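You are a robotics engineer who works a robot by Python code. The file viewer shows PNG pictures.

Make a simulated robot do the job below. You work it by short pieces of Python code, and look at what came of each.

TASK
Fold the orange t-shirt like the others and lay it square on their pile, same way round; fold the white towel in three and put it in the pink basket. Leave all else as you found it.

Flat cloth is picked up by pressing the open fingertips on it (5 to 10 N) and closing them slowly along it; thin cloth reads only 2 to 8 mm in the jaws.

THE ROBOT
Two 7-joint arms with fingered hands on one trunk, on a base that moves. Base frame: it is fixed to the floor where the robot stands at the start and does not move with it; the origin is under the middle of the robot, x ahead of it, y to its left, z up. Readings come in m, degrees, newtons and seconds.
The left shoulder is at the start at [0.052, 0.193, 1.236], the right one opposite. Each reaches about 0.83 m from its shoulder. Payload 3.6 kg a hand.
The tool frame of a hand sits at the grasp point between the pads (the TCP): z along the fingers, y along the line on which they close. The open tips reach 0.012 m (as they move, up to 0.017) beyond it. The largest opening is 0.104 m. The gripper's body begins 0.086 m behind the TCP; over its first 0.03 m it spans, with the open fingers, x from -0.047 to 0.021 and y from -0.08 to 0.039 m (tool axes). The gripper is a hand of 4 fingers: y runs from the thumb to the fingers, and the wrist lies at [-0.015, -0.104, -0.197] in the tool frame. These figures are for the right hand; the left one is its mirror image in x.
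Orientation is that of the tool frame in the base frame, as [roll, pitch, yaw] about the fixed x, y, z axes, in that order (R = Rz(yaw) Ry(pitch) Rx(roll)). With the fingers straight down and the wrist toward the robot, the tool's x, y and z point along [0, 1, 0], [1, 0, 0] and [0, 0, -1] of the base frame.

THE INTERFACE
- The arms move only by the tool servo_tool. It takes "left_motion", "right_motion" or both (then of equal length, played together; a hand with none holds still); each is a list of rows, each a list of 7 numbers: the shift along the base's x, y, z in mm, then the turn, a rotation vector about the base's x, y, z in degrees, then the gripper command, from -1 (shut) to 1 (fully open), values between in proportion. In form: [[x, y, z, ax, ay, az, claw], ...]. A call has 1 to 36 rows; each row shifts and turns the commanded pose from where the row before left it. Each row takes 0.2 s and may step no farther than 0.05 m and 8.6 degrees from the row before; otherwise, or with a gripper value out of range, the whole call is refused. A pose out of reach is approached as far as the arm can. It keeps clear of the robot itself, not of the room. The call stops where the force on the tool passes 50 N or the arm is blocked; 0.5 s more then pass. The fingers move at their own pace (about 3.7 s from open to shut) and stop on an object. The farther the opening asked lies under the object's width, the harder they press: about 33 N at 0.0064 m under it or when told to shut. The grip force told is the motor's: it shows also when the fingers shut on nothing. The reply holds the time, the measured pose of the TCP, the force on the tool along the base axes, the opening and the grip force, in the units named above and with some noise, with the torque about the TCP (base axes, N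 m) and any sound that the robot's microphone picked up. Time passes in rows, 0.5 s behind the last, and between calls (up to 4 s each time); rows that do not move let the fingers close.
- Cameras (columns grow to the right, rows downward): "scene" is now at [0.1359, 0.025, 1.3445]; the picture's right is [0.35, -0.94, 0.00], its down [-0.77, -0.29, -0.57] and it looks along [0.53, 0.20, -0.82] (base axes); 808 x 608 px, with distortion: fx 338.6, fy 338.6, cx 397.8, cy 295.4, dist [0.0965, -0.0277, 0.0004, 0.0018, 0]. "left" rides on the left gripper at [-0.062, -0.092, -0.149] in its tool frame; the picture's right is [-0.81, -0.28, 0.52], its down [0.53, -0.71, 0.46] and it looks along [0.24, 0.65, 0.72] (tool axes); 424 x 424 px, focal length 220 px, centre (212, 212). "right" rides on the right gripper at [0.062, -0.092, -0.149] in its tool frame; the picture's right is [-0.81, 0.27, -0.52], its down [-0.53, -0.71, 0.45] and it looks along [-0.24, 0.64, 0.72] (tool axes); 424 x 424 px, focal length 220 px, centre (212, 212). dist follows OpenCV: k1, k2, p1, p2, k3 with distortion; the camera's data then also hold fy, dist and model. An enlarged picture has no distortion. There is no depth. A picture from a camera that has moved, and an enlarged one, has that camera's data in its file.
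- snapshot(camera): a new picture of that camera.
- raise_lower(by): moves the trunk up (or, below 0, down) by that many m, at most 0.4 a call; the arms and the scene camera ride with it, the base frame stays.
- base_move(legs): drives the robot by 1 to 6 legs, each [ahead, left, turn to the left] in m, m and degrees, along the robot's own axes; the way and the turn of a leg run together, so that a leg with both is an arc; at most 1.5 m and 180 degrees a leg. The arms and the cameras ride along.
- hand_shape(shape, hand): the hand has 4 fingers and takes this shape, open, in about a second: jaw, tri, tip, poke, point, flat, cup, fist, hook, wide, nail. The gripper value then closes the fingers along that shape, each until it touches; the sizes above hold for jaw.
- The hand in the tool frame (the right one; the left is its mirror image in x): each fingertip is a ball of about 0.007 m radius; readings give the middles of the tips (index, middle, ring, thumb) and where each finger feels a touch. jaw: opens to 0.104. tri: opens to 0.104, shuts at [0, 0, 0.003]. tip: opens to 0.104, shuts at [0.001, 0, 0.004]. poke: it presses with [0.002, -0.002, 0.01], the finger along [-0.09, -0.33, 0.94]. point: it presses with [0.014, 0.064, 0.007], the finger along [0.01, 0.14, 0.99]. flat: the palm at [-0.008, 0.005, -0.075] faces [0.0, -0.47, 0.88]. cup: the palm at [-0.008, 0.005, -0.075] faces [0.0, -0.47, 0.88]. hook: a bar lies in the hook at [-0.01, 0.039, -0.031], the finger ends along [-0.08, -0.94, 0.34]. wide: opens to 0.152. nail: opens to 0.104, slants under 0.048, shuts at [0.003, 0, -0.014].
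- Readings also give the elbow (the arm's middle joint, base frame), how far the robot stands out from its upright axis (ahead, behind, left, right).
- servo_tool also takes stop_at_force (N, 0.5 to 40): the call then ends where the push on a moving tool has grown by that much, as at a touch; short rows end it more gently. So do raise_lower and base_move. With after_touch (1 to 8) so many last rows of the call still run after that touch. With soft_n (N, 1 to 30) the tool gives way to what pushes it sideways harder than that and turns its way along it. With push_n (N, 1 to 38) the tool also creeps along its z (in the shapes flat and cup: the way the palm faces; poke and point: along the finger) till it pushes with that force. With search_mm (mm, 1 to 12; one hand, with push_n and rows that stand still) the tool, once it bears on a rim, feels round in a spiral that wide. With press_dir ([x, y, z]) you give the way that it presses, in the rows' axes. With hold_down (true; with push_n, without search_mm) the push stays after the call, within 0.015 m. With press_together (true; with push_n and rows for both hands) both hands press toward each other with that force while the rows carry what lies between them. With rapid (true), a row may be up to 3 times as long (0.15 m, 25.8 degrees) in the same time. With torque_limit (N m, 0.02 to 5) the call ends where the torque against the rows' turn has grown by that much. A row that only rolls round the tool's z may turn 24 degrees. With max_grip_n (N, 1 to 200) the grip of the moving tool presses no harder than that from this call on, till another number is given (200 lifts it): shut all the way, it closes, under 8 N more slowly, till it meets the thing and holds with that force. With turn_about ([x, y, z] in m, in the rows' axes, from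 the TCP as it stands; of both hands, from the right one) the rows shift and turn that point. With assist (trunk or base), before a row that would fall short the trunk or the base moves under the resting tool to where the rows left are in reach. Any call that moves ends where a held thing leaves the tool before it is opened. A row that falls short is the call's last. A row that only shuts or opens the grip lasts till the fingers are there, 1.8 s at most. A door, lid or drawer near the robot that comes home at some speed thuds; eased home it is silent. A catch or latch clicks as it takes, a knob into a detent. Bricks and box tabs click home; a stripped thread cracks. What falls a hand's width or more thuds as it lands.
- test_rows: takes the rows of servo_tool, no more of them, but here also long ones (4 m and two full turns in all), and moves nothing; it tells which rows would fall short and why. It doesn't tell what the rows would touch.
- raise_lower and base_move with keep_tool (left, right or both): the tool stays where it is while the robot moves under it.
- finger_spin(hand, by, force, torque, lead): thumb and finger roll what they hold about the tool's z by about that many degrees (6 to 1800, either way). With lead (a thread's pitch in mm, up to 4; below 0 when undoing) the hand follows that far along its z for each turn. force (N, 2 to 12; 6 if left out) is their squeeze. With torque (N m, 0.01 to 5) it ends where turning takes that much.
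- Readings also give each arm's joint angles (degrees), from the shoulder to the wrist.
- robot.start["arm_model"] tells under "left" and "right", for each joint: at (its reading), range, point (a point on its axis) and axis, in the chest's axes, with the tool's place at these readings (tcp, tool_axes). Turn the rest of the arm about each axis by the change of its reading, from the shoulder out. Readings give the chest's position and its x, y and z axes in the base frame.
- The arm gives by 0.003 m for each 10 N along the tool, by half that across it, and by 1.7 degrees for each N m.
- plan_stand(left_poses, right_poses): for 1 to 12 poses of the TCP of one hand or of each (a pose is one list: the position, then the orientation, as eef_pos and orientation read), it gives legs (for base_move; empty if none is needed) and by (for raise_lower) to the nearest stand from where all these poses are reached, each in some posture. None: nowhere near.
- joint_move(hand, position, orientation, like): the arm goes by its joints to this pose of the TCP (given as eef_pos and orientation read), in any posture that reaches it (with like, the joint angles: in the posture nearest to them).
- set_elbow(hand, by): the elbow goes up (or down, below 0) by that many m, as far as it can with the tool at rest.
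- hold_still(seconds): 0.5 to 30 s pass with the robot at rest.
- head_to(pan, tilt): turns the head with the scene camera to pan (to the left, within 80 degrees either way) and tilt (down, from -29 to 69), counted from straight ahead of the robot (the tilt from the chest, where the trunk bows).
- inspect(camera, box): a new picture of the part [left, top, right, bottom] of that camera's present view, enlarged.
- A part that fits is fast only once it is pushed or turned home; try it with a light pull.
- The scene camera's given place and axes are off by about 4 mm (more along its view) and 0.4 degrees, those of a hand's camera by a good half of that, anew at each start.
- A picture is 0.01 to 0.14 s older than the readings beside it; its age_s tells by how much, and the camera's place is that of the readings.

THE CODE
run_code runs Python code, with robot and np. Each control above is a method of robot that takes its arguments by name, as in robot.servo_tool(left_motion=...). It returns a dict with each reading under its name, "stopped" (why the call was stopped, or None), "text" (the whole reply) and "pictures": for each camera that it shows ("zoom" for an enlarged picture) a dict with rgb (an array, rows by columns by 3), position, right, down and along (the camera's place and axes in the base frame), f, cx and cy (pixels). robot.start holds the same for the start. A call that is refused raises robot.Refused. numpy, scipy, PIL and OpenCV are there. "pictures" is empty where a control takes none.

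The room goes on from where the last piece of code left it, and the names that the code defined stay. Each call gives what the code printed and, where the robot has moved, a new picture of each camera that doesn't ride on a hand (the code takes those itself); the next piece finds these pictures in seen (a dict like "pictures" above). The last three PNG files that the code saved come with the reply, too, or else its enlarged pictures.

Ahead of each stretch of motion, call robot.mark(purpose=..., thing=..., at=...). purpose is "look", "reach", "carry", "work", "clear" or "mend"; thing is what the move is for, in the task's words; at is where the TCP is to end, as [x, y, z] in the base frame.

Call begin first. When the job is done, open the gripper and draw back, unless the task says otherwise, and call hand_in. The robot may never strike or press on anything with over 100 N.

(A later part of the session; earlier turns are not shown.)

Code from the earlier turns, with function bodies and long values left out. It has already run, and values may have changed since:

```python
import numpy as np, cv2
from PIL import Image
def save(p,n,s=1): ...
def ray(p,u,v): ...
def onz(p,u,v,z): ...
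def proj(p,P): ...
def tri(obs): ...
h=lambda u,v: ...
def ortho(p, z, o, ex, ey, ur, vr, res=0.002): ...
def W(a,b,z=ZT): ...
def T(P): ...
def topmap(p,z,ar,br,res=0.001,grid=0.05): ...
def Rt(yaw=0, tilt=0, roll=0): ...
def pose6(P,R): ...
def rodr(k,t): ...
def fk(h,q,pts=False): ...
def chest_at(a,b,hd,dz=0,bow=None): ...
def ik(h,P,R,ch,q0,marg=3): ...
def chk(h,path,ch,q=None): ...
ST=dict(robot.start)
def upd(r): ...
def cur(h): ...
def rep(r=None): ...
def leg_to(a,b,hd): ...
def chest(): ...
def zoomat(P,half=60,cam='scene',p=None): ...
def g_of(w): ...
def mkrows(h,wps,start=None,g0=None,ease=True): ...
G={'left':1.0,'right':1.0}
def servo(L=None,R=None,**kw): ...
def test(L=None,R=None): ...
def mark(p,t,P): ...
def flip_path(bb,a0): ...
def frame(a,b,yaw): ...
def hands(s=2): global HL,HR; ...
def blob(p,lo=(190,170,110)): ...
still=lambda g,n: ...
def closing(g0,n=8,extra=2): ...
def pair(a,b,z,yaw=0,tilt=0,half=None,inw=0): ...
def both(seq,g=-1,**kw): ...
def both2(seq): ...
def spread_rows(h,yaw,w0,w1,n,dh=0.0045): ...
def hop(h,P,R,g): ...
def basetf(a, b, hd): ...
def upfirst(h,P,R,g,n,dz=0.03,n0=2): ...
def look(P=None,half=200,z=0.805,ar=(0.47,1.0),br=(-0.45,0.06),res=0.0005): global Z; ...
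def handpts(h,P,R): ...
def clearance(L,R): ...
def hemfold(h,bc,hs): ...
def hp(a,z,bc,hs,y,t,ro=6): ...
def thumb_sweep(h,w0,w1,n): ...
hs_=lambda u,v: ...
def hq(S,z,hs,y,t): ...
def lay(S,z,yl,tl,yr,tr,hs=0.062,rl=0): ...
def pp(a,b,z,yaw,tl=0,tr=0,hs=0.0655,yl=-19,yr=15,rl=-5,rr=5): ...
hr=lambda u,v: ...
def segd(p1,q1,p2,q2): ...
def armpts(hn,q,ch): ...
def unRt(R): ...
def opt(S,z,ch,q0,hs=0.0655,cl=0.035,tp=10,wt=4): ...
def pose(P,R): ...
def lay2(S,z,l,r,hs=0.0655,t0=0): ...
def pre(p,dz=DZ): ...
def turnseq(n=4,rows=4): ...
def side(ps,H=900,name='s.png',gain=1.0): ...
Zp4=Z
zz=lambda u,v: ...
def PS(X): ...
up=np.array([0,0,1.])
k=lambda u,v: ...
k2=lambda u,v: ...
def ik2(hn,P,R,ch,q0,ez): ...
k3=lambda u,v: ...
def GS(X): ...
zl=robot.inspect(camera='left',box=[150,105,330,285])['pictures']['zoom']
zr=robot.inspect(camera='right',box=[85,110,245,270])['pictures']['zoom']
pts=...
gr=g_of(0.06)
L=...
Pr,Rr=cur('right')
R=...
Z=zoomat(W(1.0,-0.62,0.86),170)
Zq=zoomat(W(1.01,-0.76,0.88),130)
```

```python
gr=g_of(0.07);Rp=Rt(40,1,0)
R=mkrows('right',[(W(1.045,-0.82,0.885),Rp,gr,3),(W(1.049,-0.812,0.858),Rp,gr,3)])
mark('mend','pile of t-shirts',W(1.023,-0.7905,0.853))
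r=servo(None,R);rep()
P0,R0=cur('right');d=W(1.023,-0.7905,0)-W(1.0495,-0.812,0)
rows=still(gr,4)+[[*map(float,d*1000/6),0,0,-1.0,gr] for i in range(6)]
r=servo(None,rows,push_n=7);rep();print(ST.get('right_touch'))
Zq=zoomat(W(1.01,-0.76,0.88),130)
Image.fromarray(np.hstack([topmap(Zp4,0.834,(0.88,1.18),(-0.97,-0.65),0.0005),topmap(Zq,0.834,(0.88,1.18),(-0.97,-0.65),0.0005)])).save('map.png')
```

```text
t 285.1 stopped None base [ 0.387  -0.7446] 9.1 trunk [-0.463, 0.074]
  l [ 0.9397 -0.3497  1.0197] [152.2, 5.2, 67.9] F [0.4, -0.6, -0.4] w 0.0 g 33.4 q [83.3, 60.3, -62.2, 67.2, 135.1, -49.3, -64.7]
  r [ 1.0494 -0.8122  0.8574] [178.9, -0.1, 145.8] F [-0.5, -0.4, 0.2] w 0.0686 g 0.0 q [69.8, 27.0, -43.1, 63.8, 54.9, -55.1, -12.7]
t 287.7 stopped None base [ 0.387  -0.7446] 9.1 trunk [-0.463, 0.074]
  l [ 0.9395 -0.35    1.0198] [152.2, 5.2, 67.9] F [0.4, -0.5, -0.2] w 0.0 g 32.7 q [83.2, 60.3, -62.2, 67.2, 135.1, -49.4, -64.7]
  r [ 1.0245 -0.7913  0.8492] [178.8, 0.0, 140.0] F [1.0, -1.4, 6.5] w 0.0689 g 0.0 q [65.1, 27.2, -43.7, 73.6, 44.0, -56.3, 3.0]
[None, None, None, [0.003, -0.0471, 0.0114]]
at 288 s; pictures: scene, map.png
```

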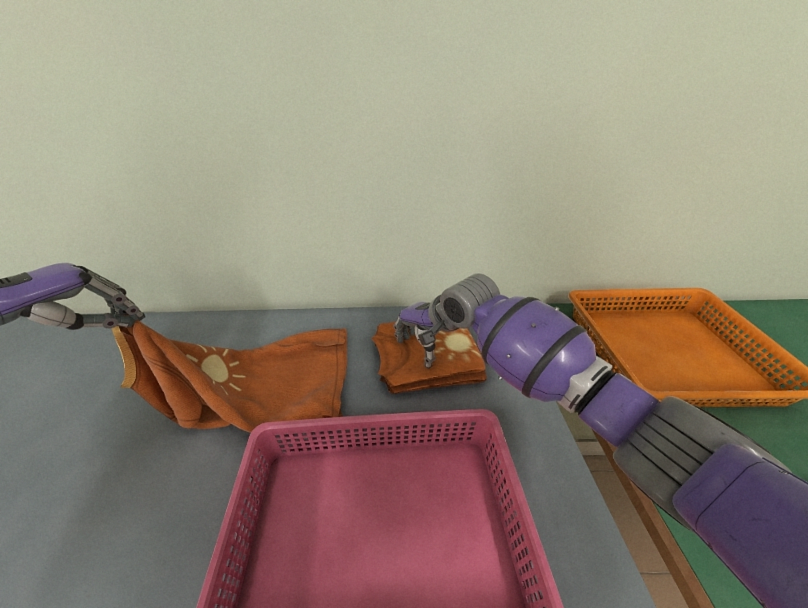

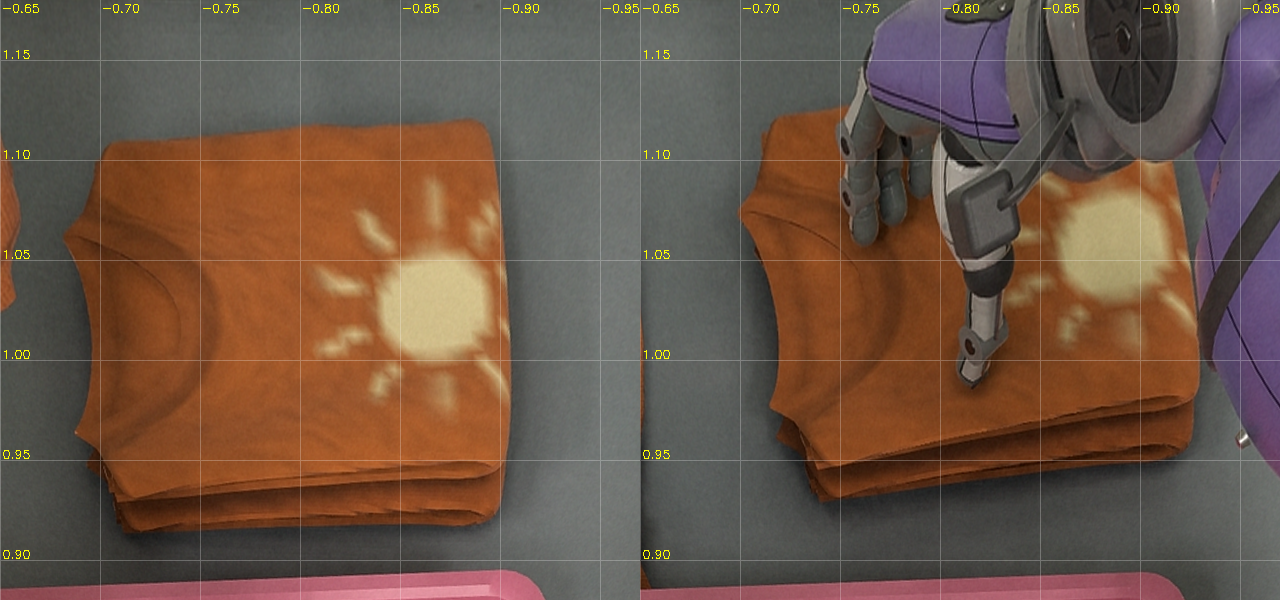

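```python
ST.pop('right_touch',None)
Pr,Rr=cur('right');g0=g_of(0.003);Rq=Rt(30,22,15)
R=mkrows('right',[(Pr+0.03*up,Rt(34,4,2),g_of(0.05),3),(W(1.085,-0.93,0.875),Rt(31,18,12),g_of(0.015),6),(W(1.104,-0.945,0.825),Rq,g0,5)])
test(None,R)
r=servo(None,R);rep()
R=mkrows('right',[(W(1.096,-0.929,0.824),Rq,g0,2),(W(1.078,-0.907,0.824),Rq,g0,4)],ease=False)
r=servo(None,R,stop_at_force=8);rep();print(ST.get('right_touch'))
Zq=zoomat(W(1.01,-0.76,0.88),130)
Image.fromarray(np.hstack([topmap(Zp4,0.834,(0.88,1.18),(-0.97,-0.65),0.0005),topmap(Zq,0.834,(0.88,1.18),(-0.97,-0.65),0.0005)])).save('map.png')
```

```text
every row is in reach
right fingertips at the last pose, as now bent (base frame): [[1.345, -0.576, 0.835], [1.357, -0.587, 0.83], [1.369, -0.6, 0.829], [1.288, -0.631, 0.803]]
t 291.0 stopped None base [ 0.387  -0.7446] 9.1 trunk [-0.463, 0.073]
  l [ 0.9397 -0.3497  1.0199] [152.2, 5.2, 67.9] F [0.3, -0.3, -0.2] w 0.0 g 33.0 q [83.3, 60.3, -62.2, 67.2, 135.1, -49.3, -64.7]
  r [ 1.1024 -0.9441  0.8218] [158.0, -15.2, 135.8] F [-0.1, -2.6, 0.0] w 0.0059 g 4.0 q [69.9, 25.3, -16.0, 23.1, 95.2, -45.0, -67.7]
t 293.3 stopped None base [ 0.387  -0.7446] 9.1 trunk [-0.463, 0.073]
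  l [ 0.9397 -0.3498  1.0198] [152.2, 5.2, 67.9] F [0.3, -0.3, -0.3] w 0.0 g 32.7 q [83.2, 60.3, -62.2, 67.2, 135.1, -49.4, -64.7]
  r [ 1.0778 -0.9072  0.8242] [158.0, -15.1, 135.7] F [0.5, -3.1, 1.3] w 0.0036 g 0.0 q [57.2, 29.1, -20.7, 49.5, 87.4, -38.4, -46.1]
[[0.0101, 0.0089, 0.0118], None, None, None]
at 293 s; pictures: scene, map.png
```

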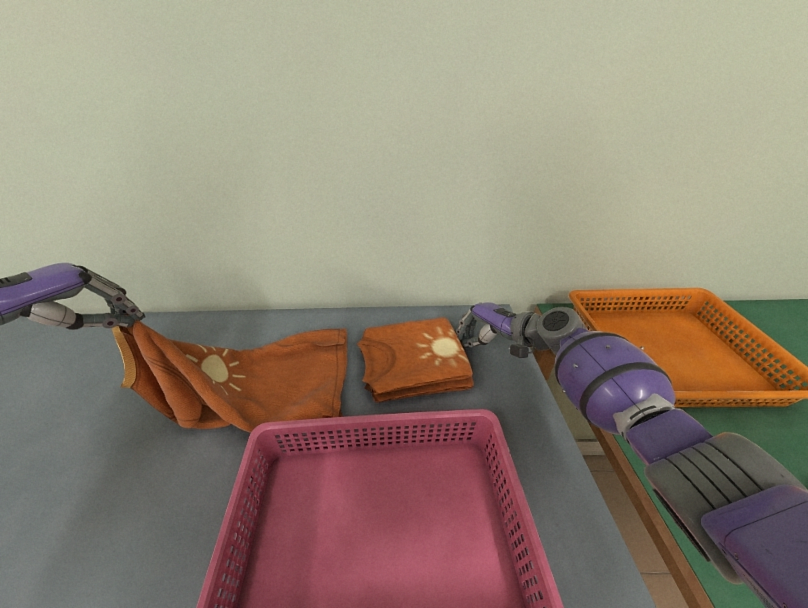

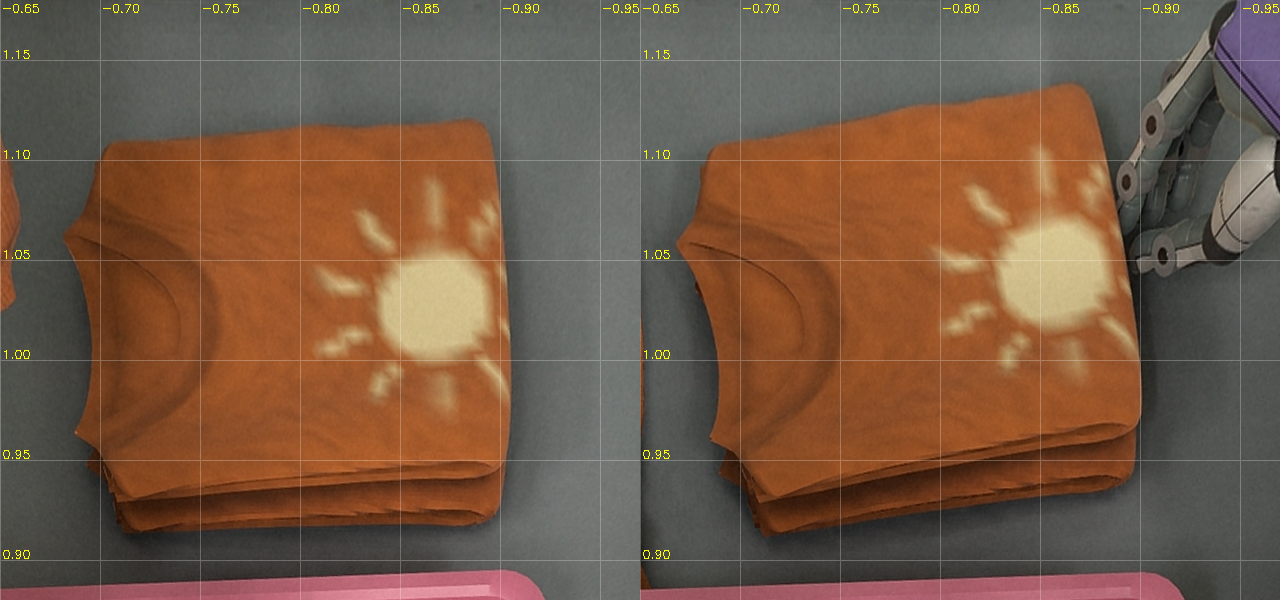

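```python
ST.pop('right_touch',None)
Pr,Rr=cur('right');gr=g_of(0.03)
R=mkrows('right',[(W(1.076,-0.922,0.845),Rq,g0,2),(W(1.03,-0.93,0.92),Rt(26,20,10),g_of(0.015),4),(W(0.93,-0.90,1.0),Rt(18,15,3),gr,5)])
test(None,R)
mark('clear','pile of t-shirts',W(0.93,-0.90,1.0))
r=servo(None,R)
Zp5=zoomat(W(1.01,-0.76,0.88),130)
l1=leg_to(0.365,-0.47,9.1)
sv=ST['robot x, y, heading'];ST['robot x, y, heading']=[*W(0.365,-0.47,0)[:2],15.9+9.1];l2=leg_to(0.22,-0.27,0);ST['robot x, y, heading']=sv
print(l1,l2)
mark('mend','orange t-shirt',W(0.825,0.03,1.02))
r=upd(robot.base_move(legs=[l1,l2]));rep()
r=upd(robot.head_to(pan=5,tilt=50))
```

```text
every row is in reach
right fingertips at the last pose, as now bent (base frame): [[1.145, -0.6, 0.998], [1.155, -0.615, 0.997], [1.164, -0.628, 1.0], [1.135, -0.615, 0.994]]
[0.021696602451958393, 0.2746388395652363, 0.0] [-0.12881256904578212, 0.21109421006959167, -9.1]
t 300.9 stopped None base [ 0.2195 -0.2729] -0.1 trunk [-0.463, 0.073]
  l [0.8268 0.0307 1.0198] [152.1, 5.3, 58.7] F [0.3, -0.3, -0.3] w 0.0 g 33.3 q [83.2, 60.3, -62.2, 67.2, 135.2, -49.3, -64.7]
  r [ 0.7293 -0.5114  1.0003] [165.1, -2.9, 114.7] F [-1.2, -0.7, -0.3] w 0.0307 g 0.0 q [42.2, 55.4, -19.9, 123.9, 38.7, -65.3, 35.1]
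at 302 s; pictures: scene, 544_zoom.png
```

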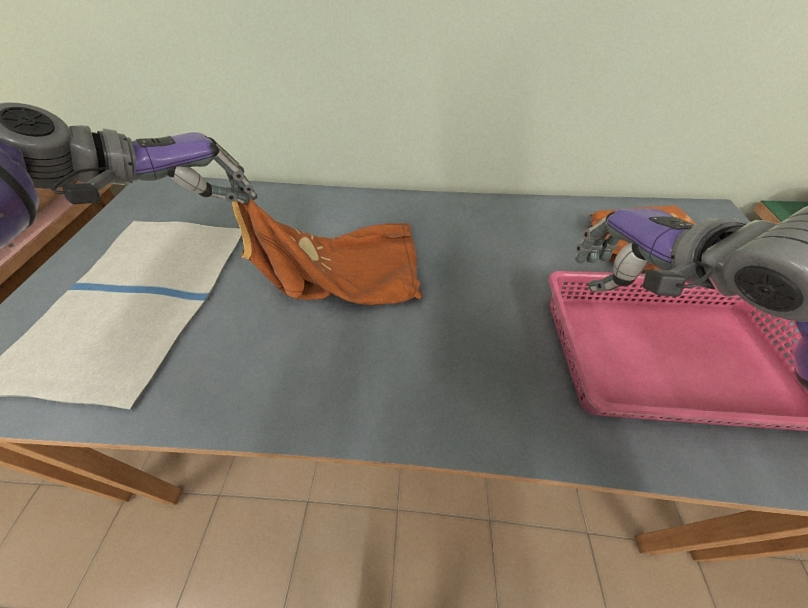

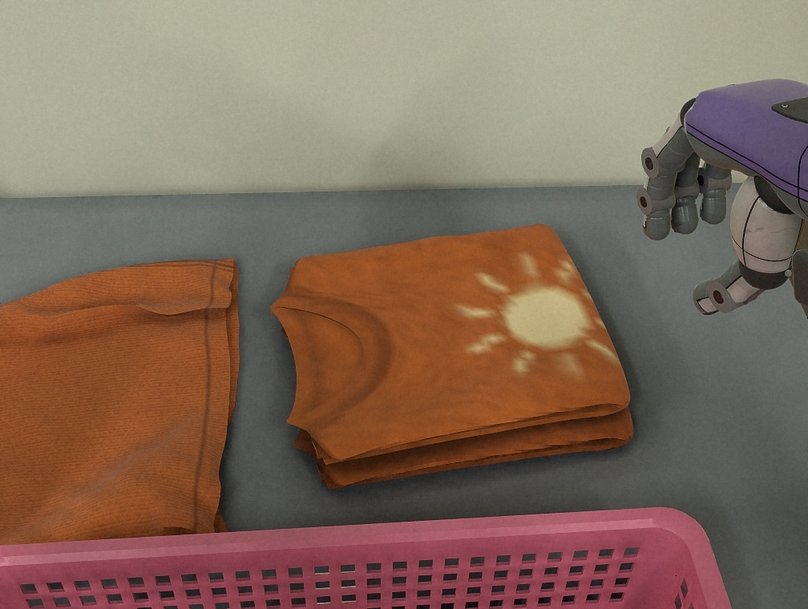

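```python
Z=zoomat(W(0.89,-0.14,0.82),110);save(Z,'z.png',1.3)
Image.fromarray(topmap(Z,0.807,(0.7,1.1),(-0.36,0.1),0.0005)).save('map.png');hands()
```

```text
at 302 s; pictures: z.png, map.png, hands.png
```

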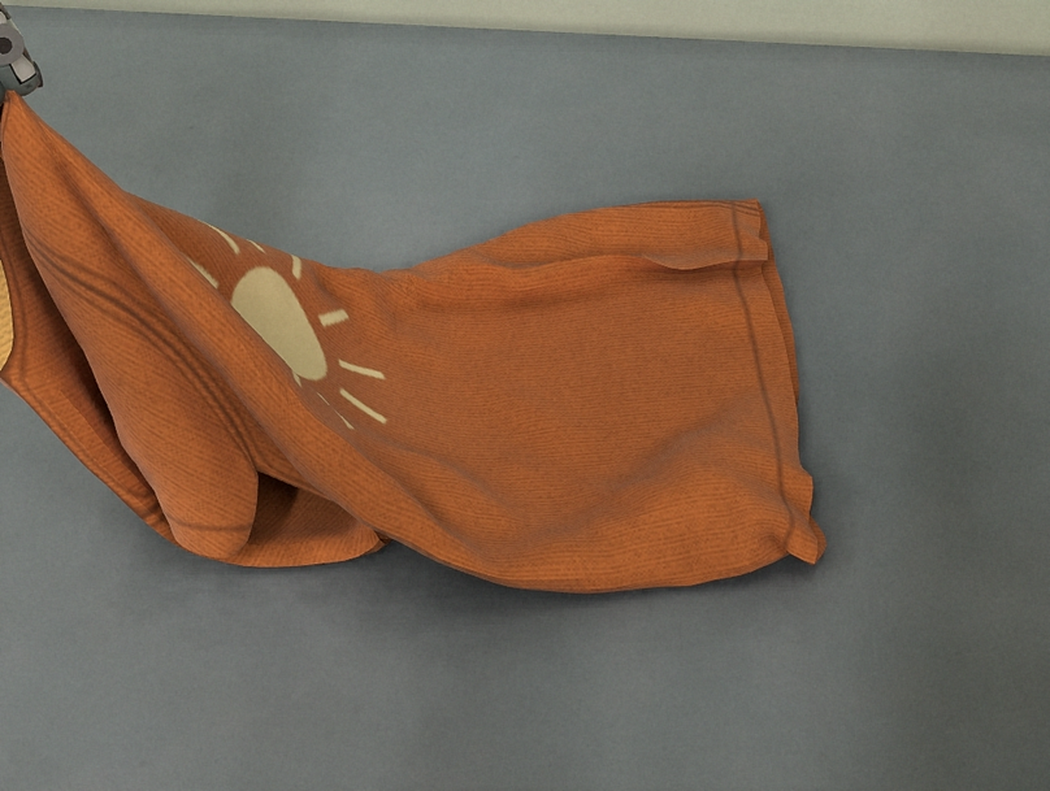

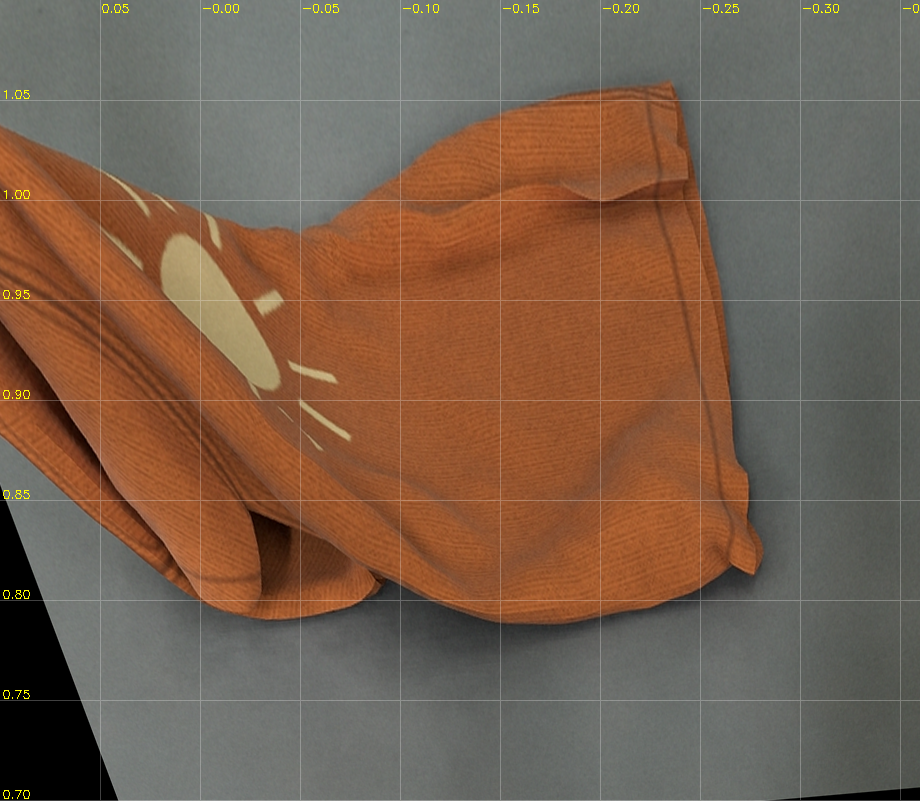

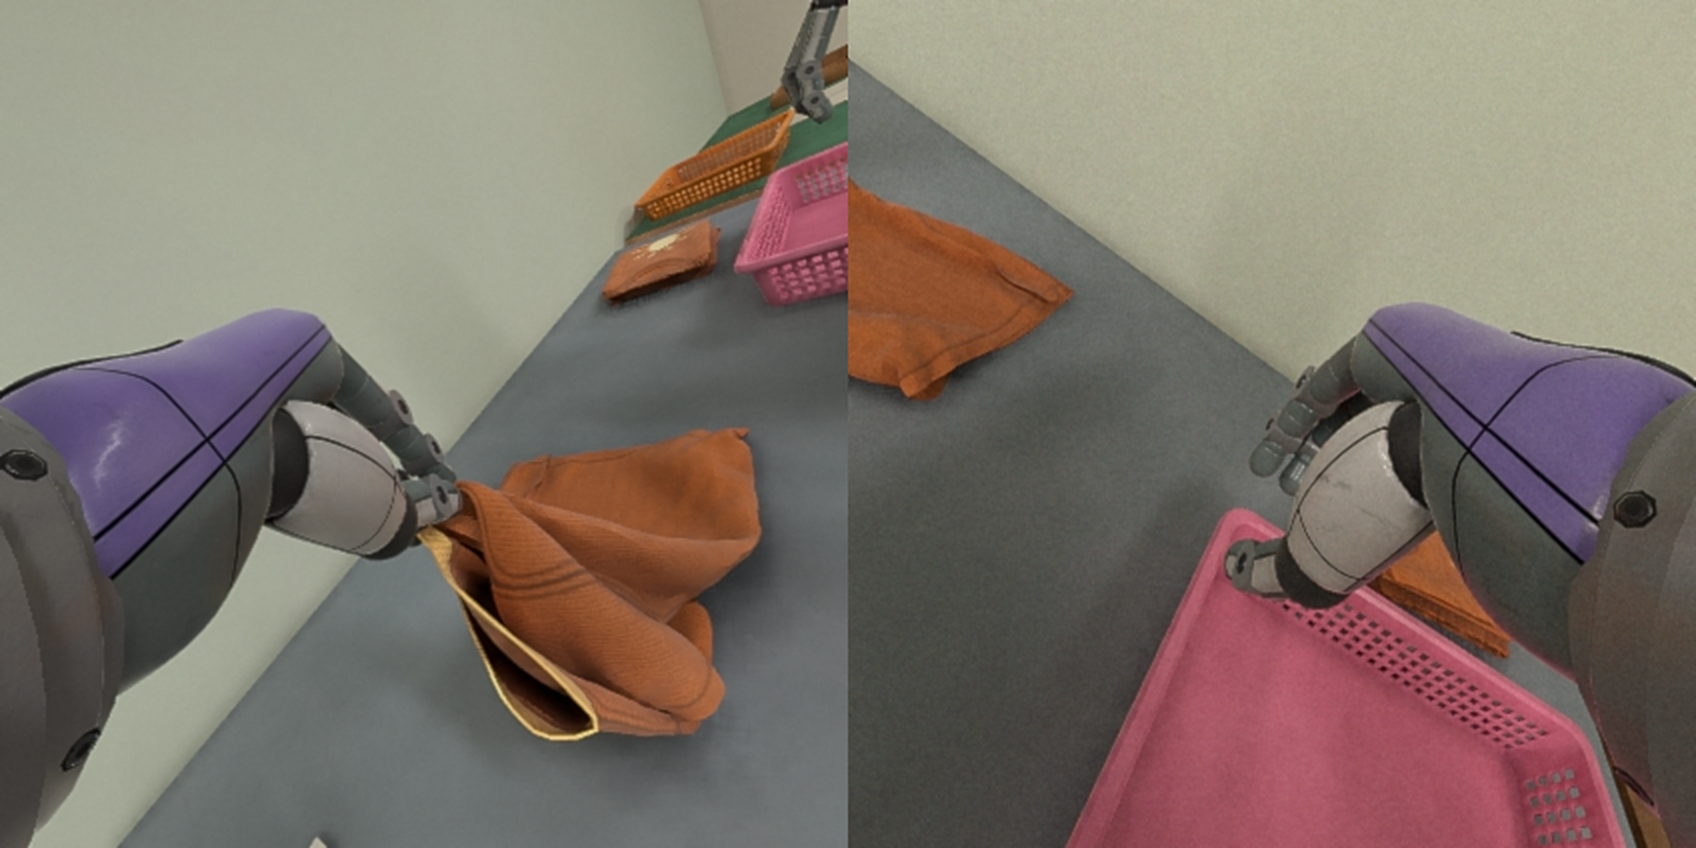

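```python
zr=robot.inspect(camera='right',box=[0,100,130,230])['pictures']['zoom'];side([zr],848,name='s7.png',gain=1.6)
for nm,o in {'near':[(Z,*zz(815,563)),(HR,*hr(917,400)),(HL,*h(748,430))],'far':[(Z,*zz(759,200)),(HR,*hr(1073,293)),(HL,*h(512,464))]}.items():
    X,e=tri(o);print(nm,T(X).round(3),e)
z1=zoomat(W(0.83,-0.24,0.81),40);save(z1,'z.png',1.2)
```

```text
near [ 0.811 -0.278  0.812] [0.0015, 0.0009, 0.0008]
far [ 1.063 -0.234  0.804] [0.002, 0.0023, 0.0022]
at 302 s; pictures: s7.png, z.png
```

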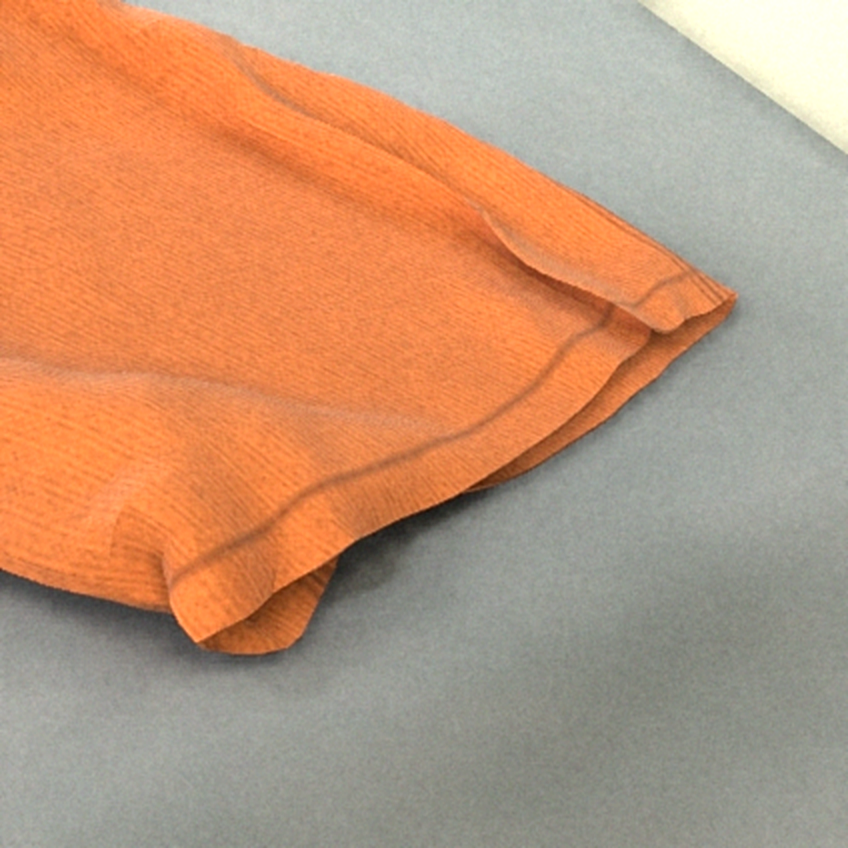

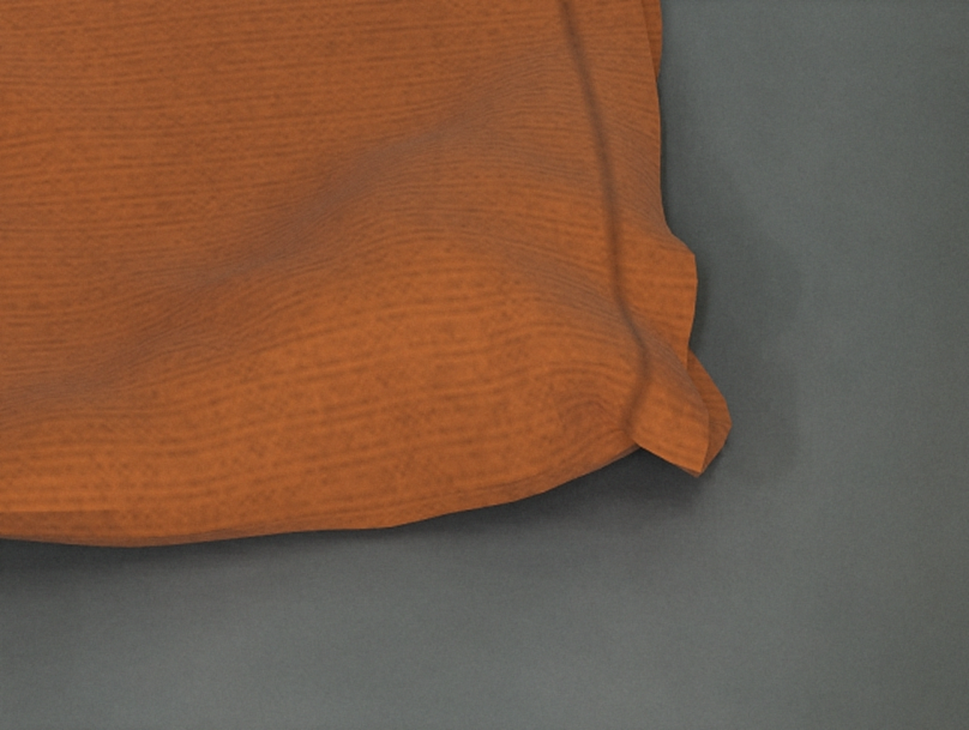

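```python
gr=g_of(0.032);Rg=Rt(5,0,0)
R=mkrows('right',[(W(0.80,-0.32,0.92),Rt(8,5,2),gr,7),(W(0.821,-0.252,0.85),Rg,gr,4),(W(0.822,-0.250,0.821),Rg,gr,3)])
test(None,R)
mark('reach','orange t-shirt',W(0.822,-0.25,0.815))
r=servo(None,R)
r=servo(None,still(gr,4)+closing(gr,7,1),push_n=7);rep()
hands()
```

```text
every row is in reach
right fingertips at the last pose, as now bent (base frame): [[0.877, -0.001, 0.817], [0.883, -0.017, 0.817], [0.889, -0.032, 0.82], [0.837, -0.024, 0.818]]
t 308.9 stopped None base [ 0.2191 -0.2745] 0.2 trunk [-0.463, 0.073]
  l [0.8271 0.029  1.0201] [152.2, 5.2, 58.8] F [0.1, -0.3, -0.3] w 0.0 g 33.0 q [83.2, 60.2, -62.2, 67.2, 135.2, -49.3, -64.7]
  r [ 0.8225 -0.2487  0.8143] [179.3, -0.4, 110.9] F [-1.5, -0.1, 9.2] w 0.0034 g 32.3 q [64.1, 2.2, -50.4, 64.7, 8.3, -63.9, 43.1]
at 309 s; pictures: scene, hands.png
```

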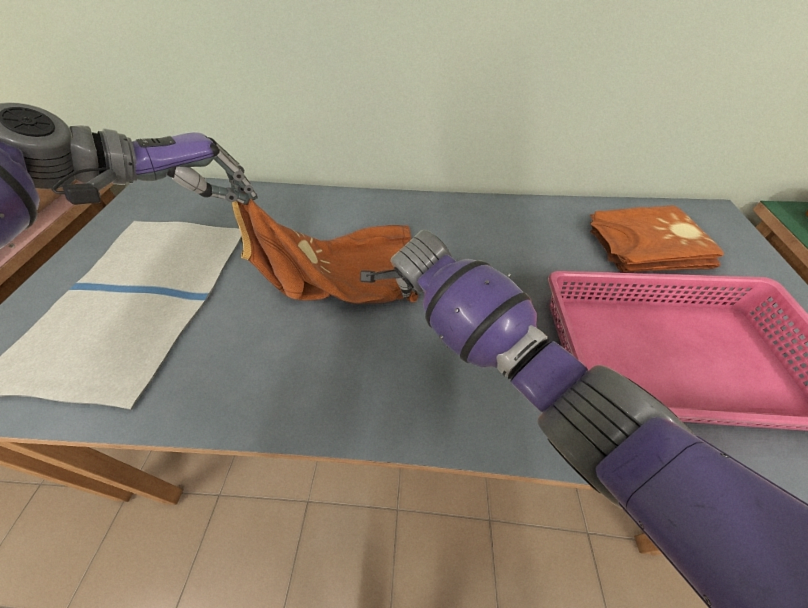

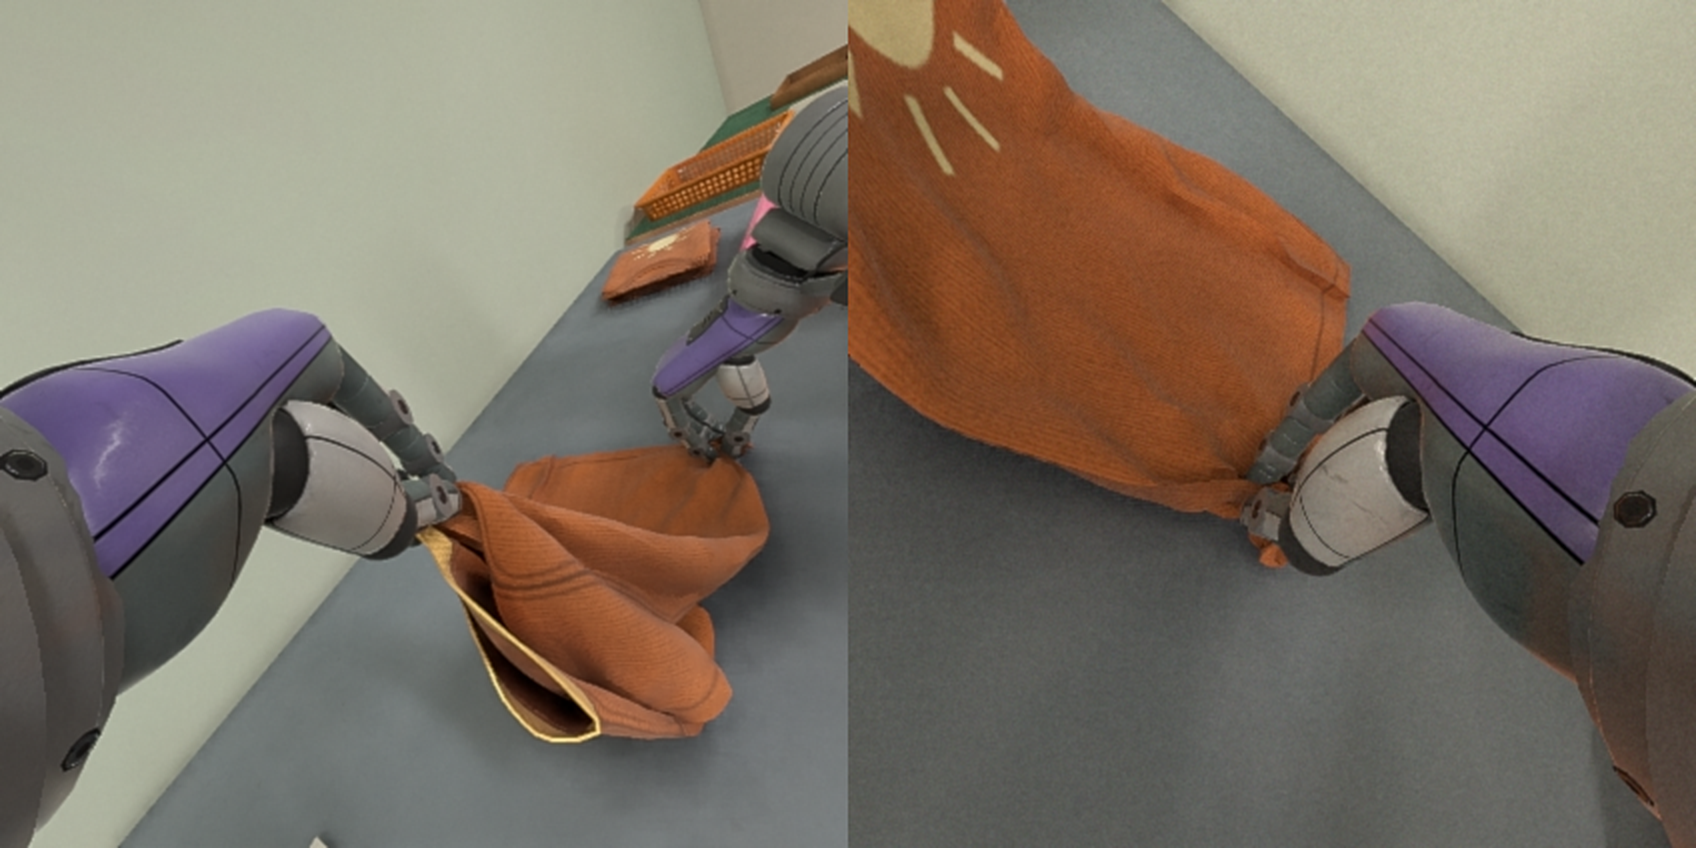

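```python
gl=g_of(0.03)
L=mkrows('left',[(W(0.72,0.02,0.95),Rt(-38,18,-5),-1,4),(W(0.61,-0.01,0.87),Rt(-30,12,-3),-1,5),(W(0.61,-0.005,0.872),Rt(-30,12,-3),gl,3),(W(0.62,0.005,0.885),Rt(-30,12,-3),gl,2),(W(0.72,-0.06,0.95),Rt(-30,8,-3),gl,5)])
R=mkrows('right',[(W(0.76,-0.28,0.845),Rt(12,0,0),-1,4),(W(0.65,-0.36,0.845),Rt(25,0,3),-1,5),(W(0.65,-0.36,0.845),Rt(25,0,3),-1,10)])
test(L,R)
mark('mend','orange t-shirt',W(0.65,-0.36,0.845))
r=servo(L,R);rep()
Z=zoomat(W(0.76,-0.2,0.82),150);save(Z,'z.png',1.3)
Image.fromarray(topmap(Z,0.807,(0.5,1.0),(-0.45,0.1),0.0006)).save('map.png');hands()
```

```text
every row is in reach
left fingertips at the last pose, as now bent (base frame): [[0.722, 0.13, 0.946], [0.708, 0.151, 0.95], [0.716, 0.166, 0.948], [0.71, 0.134, 0.95]]
right fingertips at the last pose, as now bent (base frame): [[0.727, -0.159, 0.837], [0.734, -0.175, 0.838], [0.743, -0.187, 0.838], [0.72, -0.17, 0.841]]
t 314.0 stopped None base [ 0.2191 -0.2745] 0.2 trunk [-0.463, 0.073]
  l [ 0.721  -0.0591  0.9489] [171.8, 3.2, 75.8] F [0.1, -0.4, 0.3] w 0.0292 g 0.1 q [74.5, 69.0, -66.1, 112.6, 64.8, -40.1, 17.5]
  r [ 0.6491 -0.3608  0.8411] [-179.5, -2.8, 130.8] F [-0.6, -0.3, 0.1] w 0.0008 g 33.2 q [42.6, 38.3, -46.2, 118.4, 26.4, -68.4, 31.6]
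at 315 s; pictures: scene, z.png, map.png, hands.png
```

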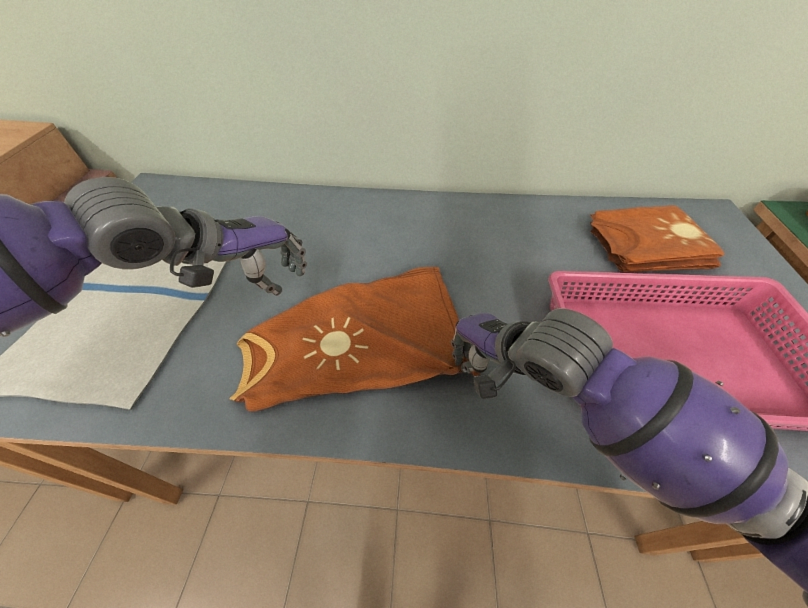

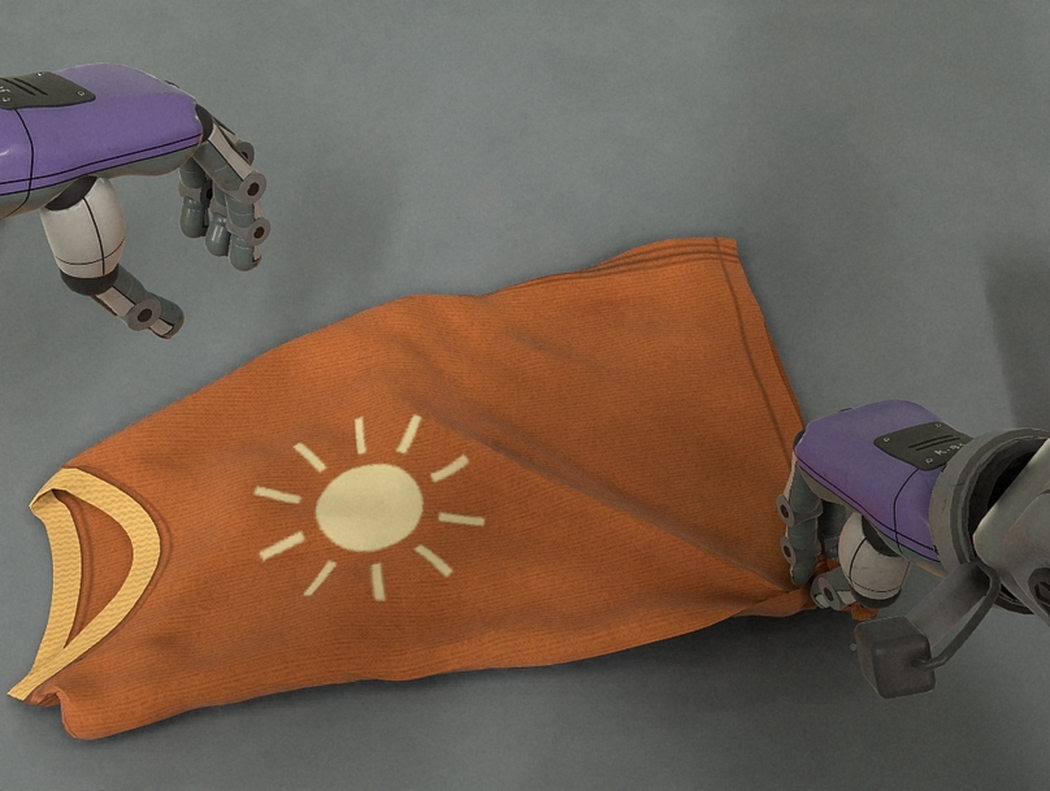

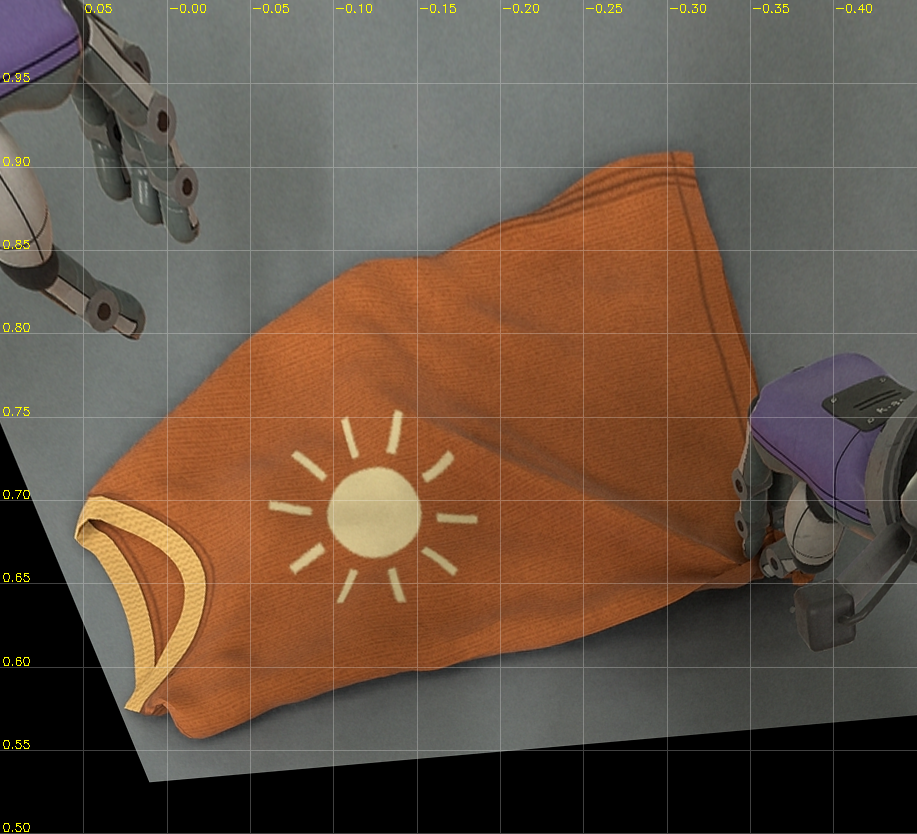

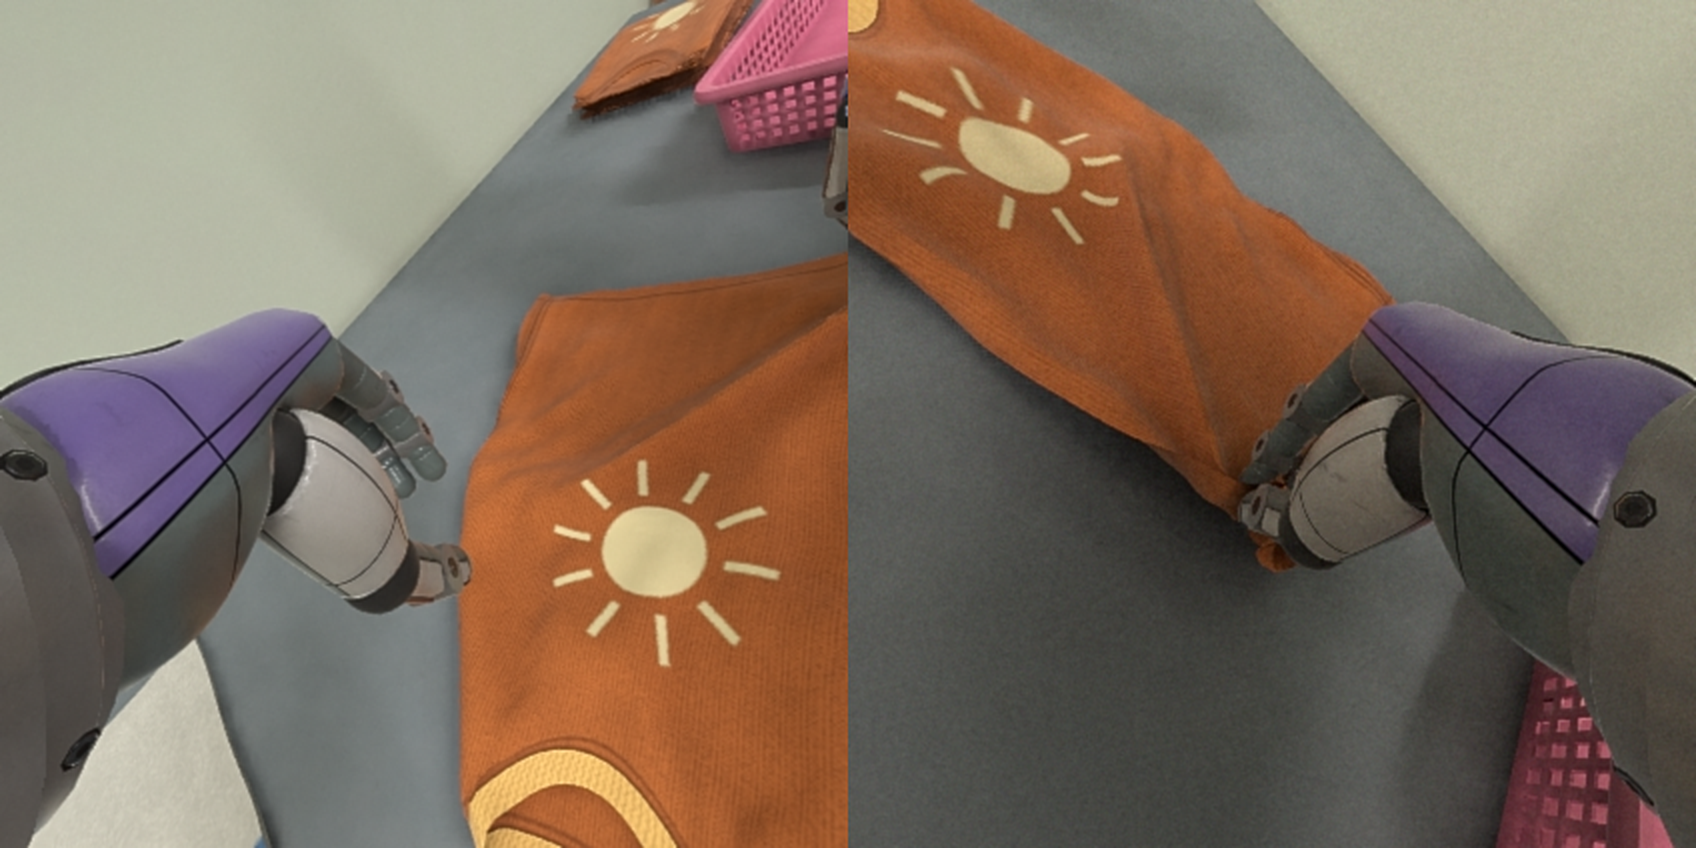

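```python
RLg=Rt(-55,2,0)
L=mkrows('left',[(W(0.79,-0.2,0.925),Rt(-45,5,-2),gl,5),(W(0.825,-0.305,0.87),RLg,gl,5)])
R=mkrows('right',[(W(0.585,-0.385,0.845),Rt(32,0,5),-1,6),(W(0.585,-0.385,0.845),Rt(32,0,5),-1,4)])
test(L,R);print(clearance(L,R))
mark('reach','orange t-shirt',W(0.825,-0.32,0.815))
r=servo(L,R);rep()
Z=zoomat(W(0.8,-0.3,0.82),70);save(Z,'z.png',1.3);hands()
Image.fromarray(topmap(HL,0.807,(0.7,0.92),(-0.42,-0.2),0.0003)).save('map.png')
```

```text
every row is in reach
left fingertips at the last pose, as now bent (base frame): [[0.89, -0.086, 0.867], [0.901, -0.073, 0.867], [0.911, -0.061, 0.872], [0.859, -0.053, 0.867]]
right fingertips at the last pose, as now bent (base frame): [[0.67, -0.198, 0.841], [0.68, -0.213, 0.84], [0.689, -0.226, 0.841], [0.665, -0.21, 0.844]]
[0.243 0.227 0.216 0.207 0.199 0.19  0.181 0.17  0.158 0.15 ]
t 317.7 stopped None base [ 0.2191 -0.2745] 0.2 trunk [-0.463, 0.073]
  l [ 0.8244 -0.3056  0.8708] [178.2, -0.1, 50.9] F [0.3, -0.1, 0.0] w 0.0292 g 0.0 q [83.7, 15.3, -72.1, 62.0, 71.5, -47.9, -15.6]
  r [ 0.5851 -0.3847  0.8448] [-180.0, -4.9, 138.1] F [-0.3, -0.7, 0.1] w 0.0007 g 33.1 q [34.2, 50.4, -44.3, 128.9, 31.8, -60.7, 28.7]
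at 319 s; pictures: scene, z.png, hands.png, map.png
```

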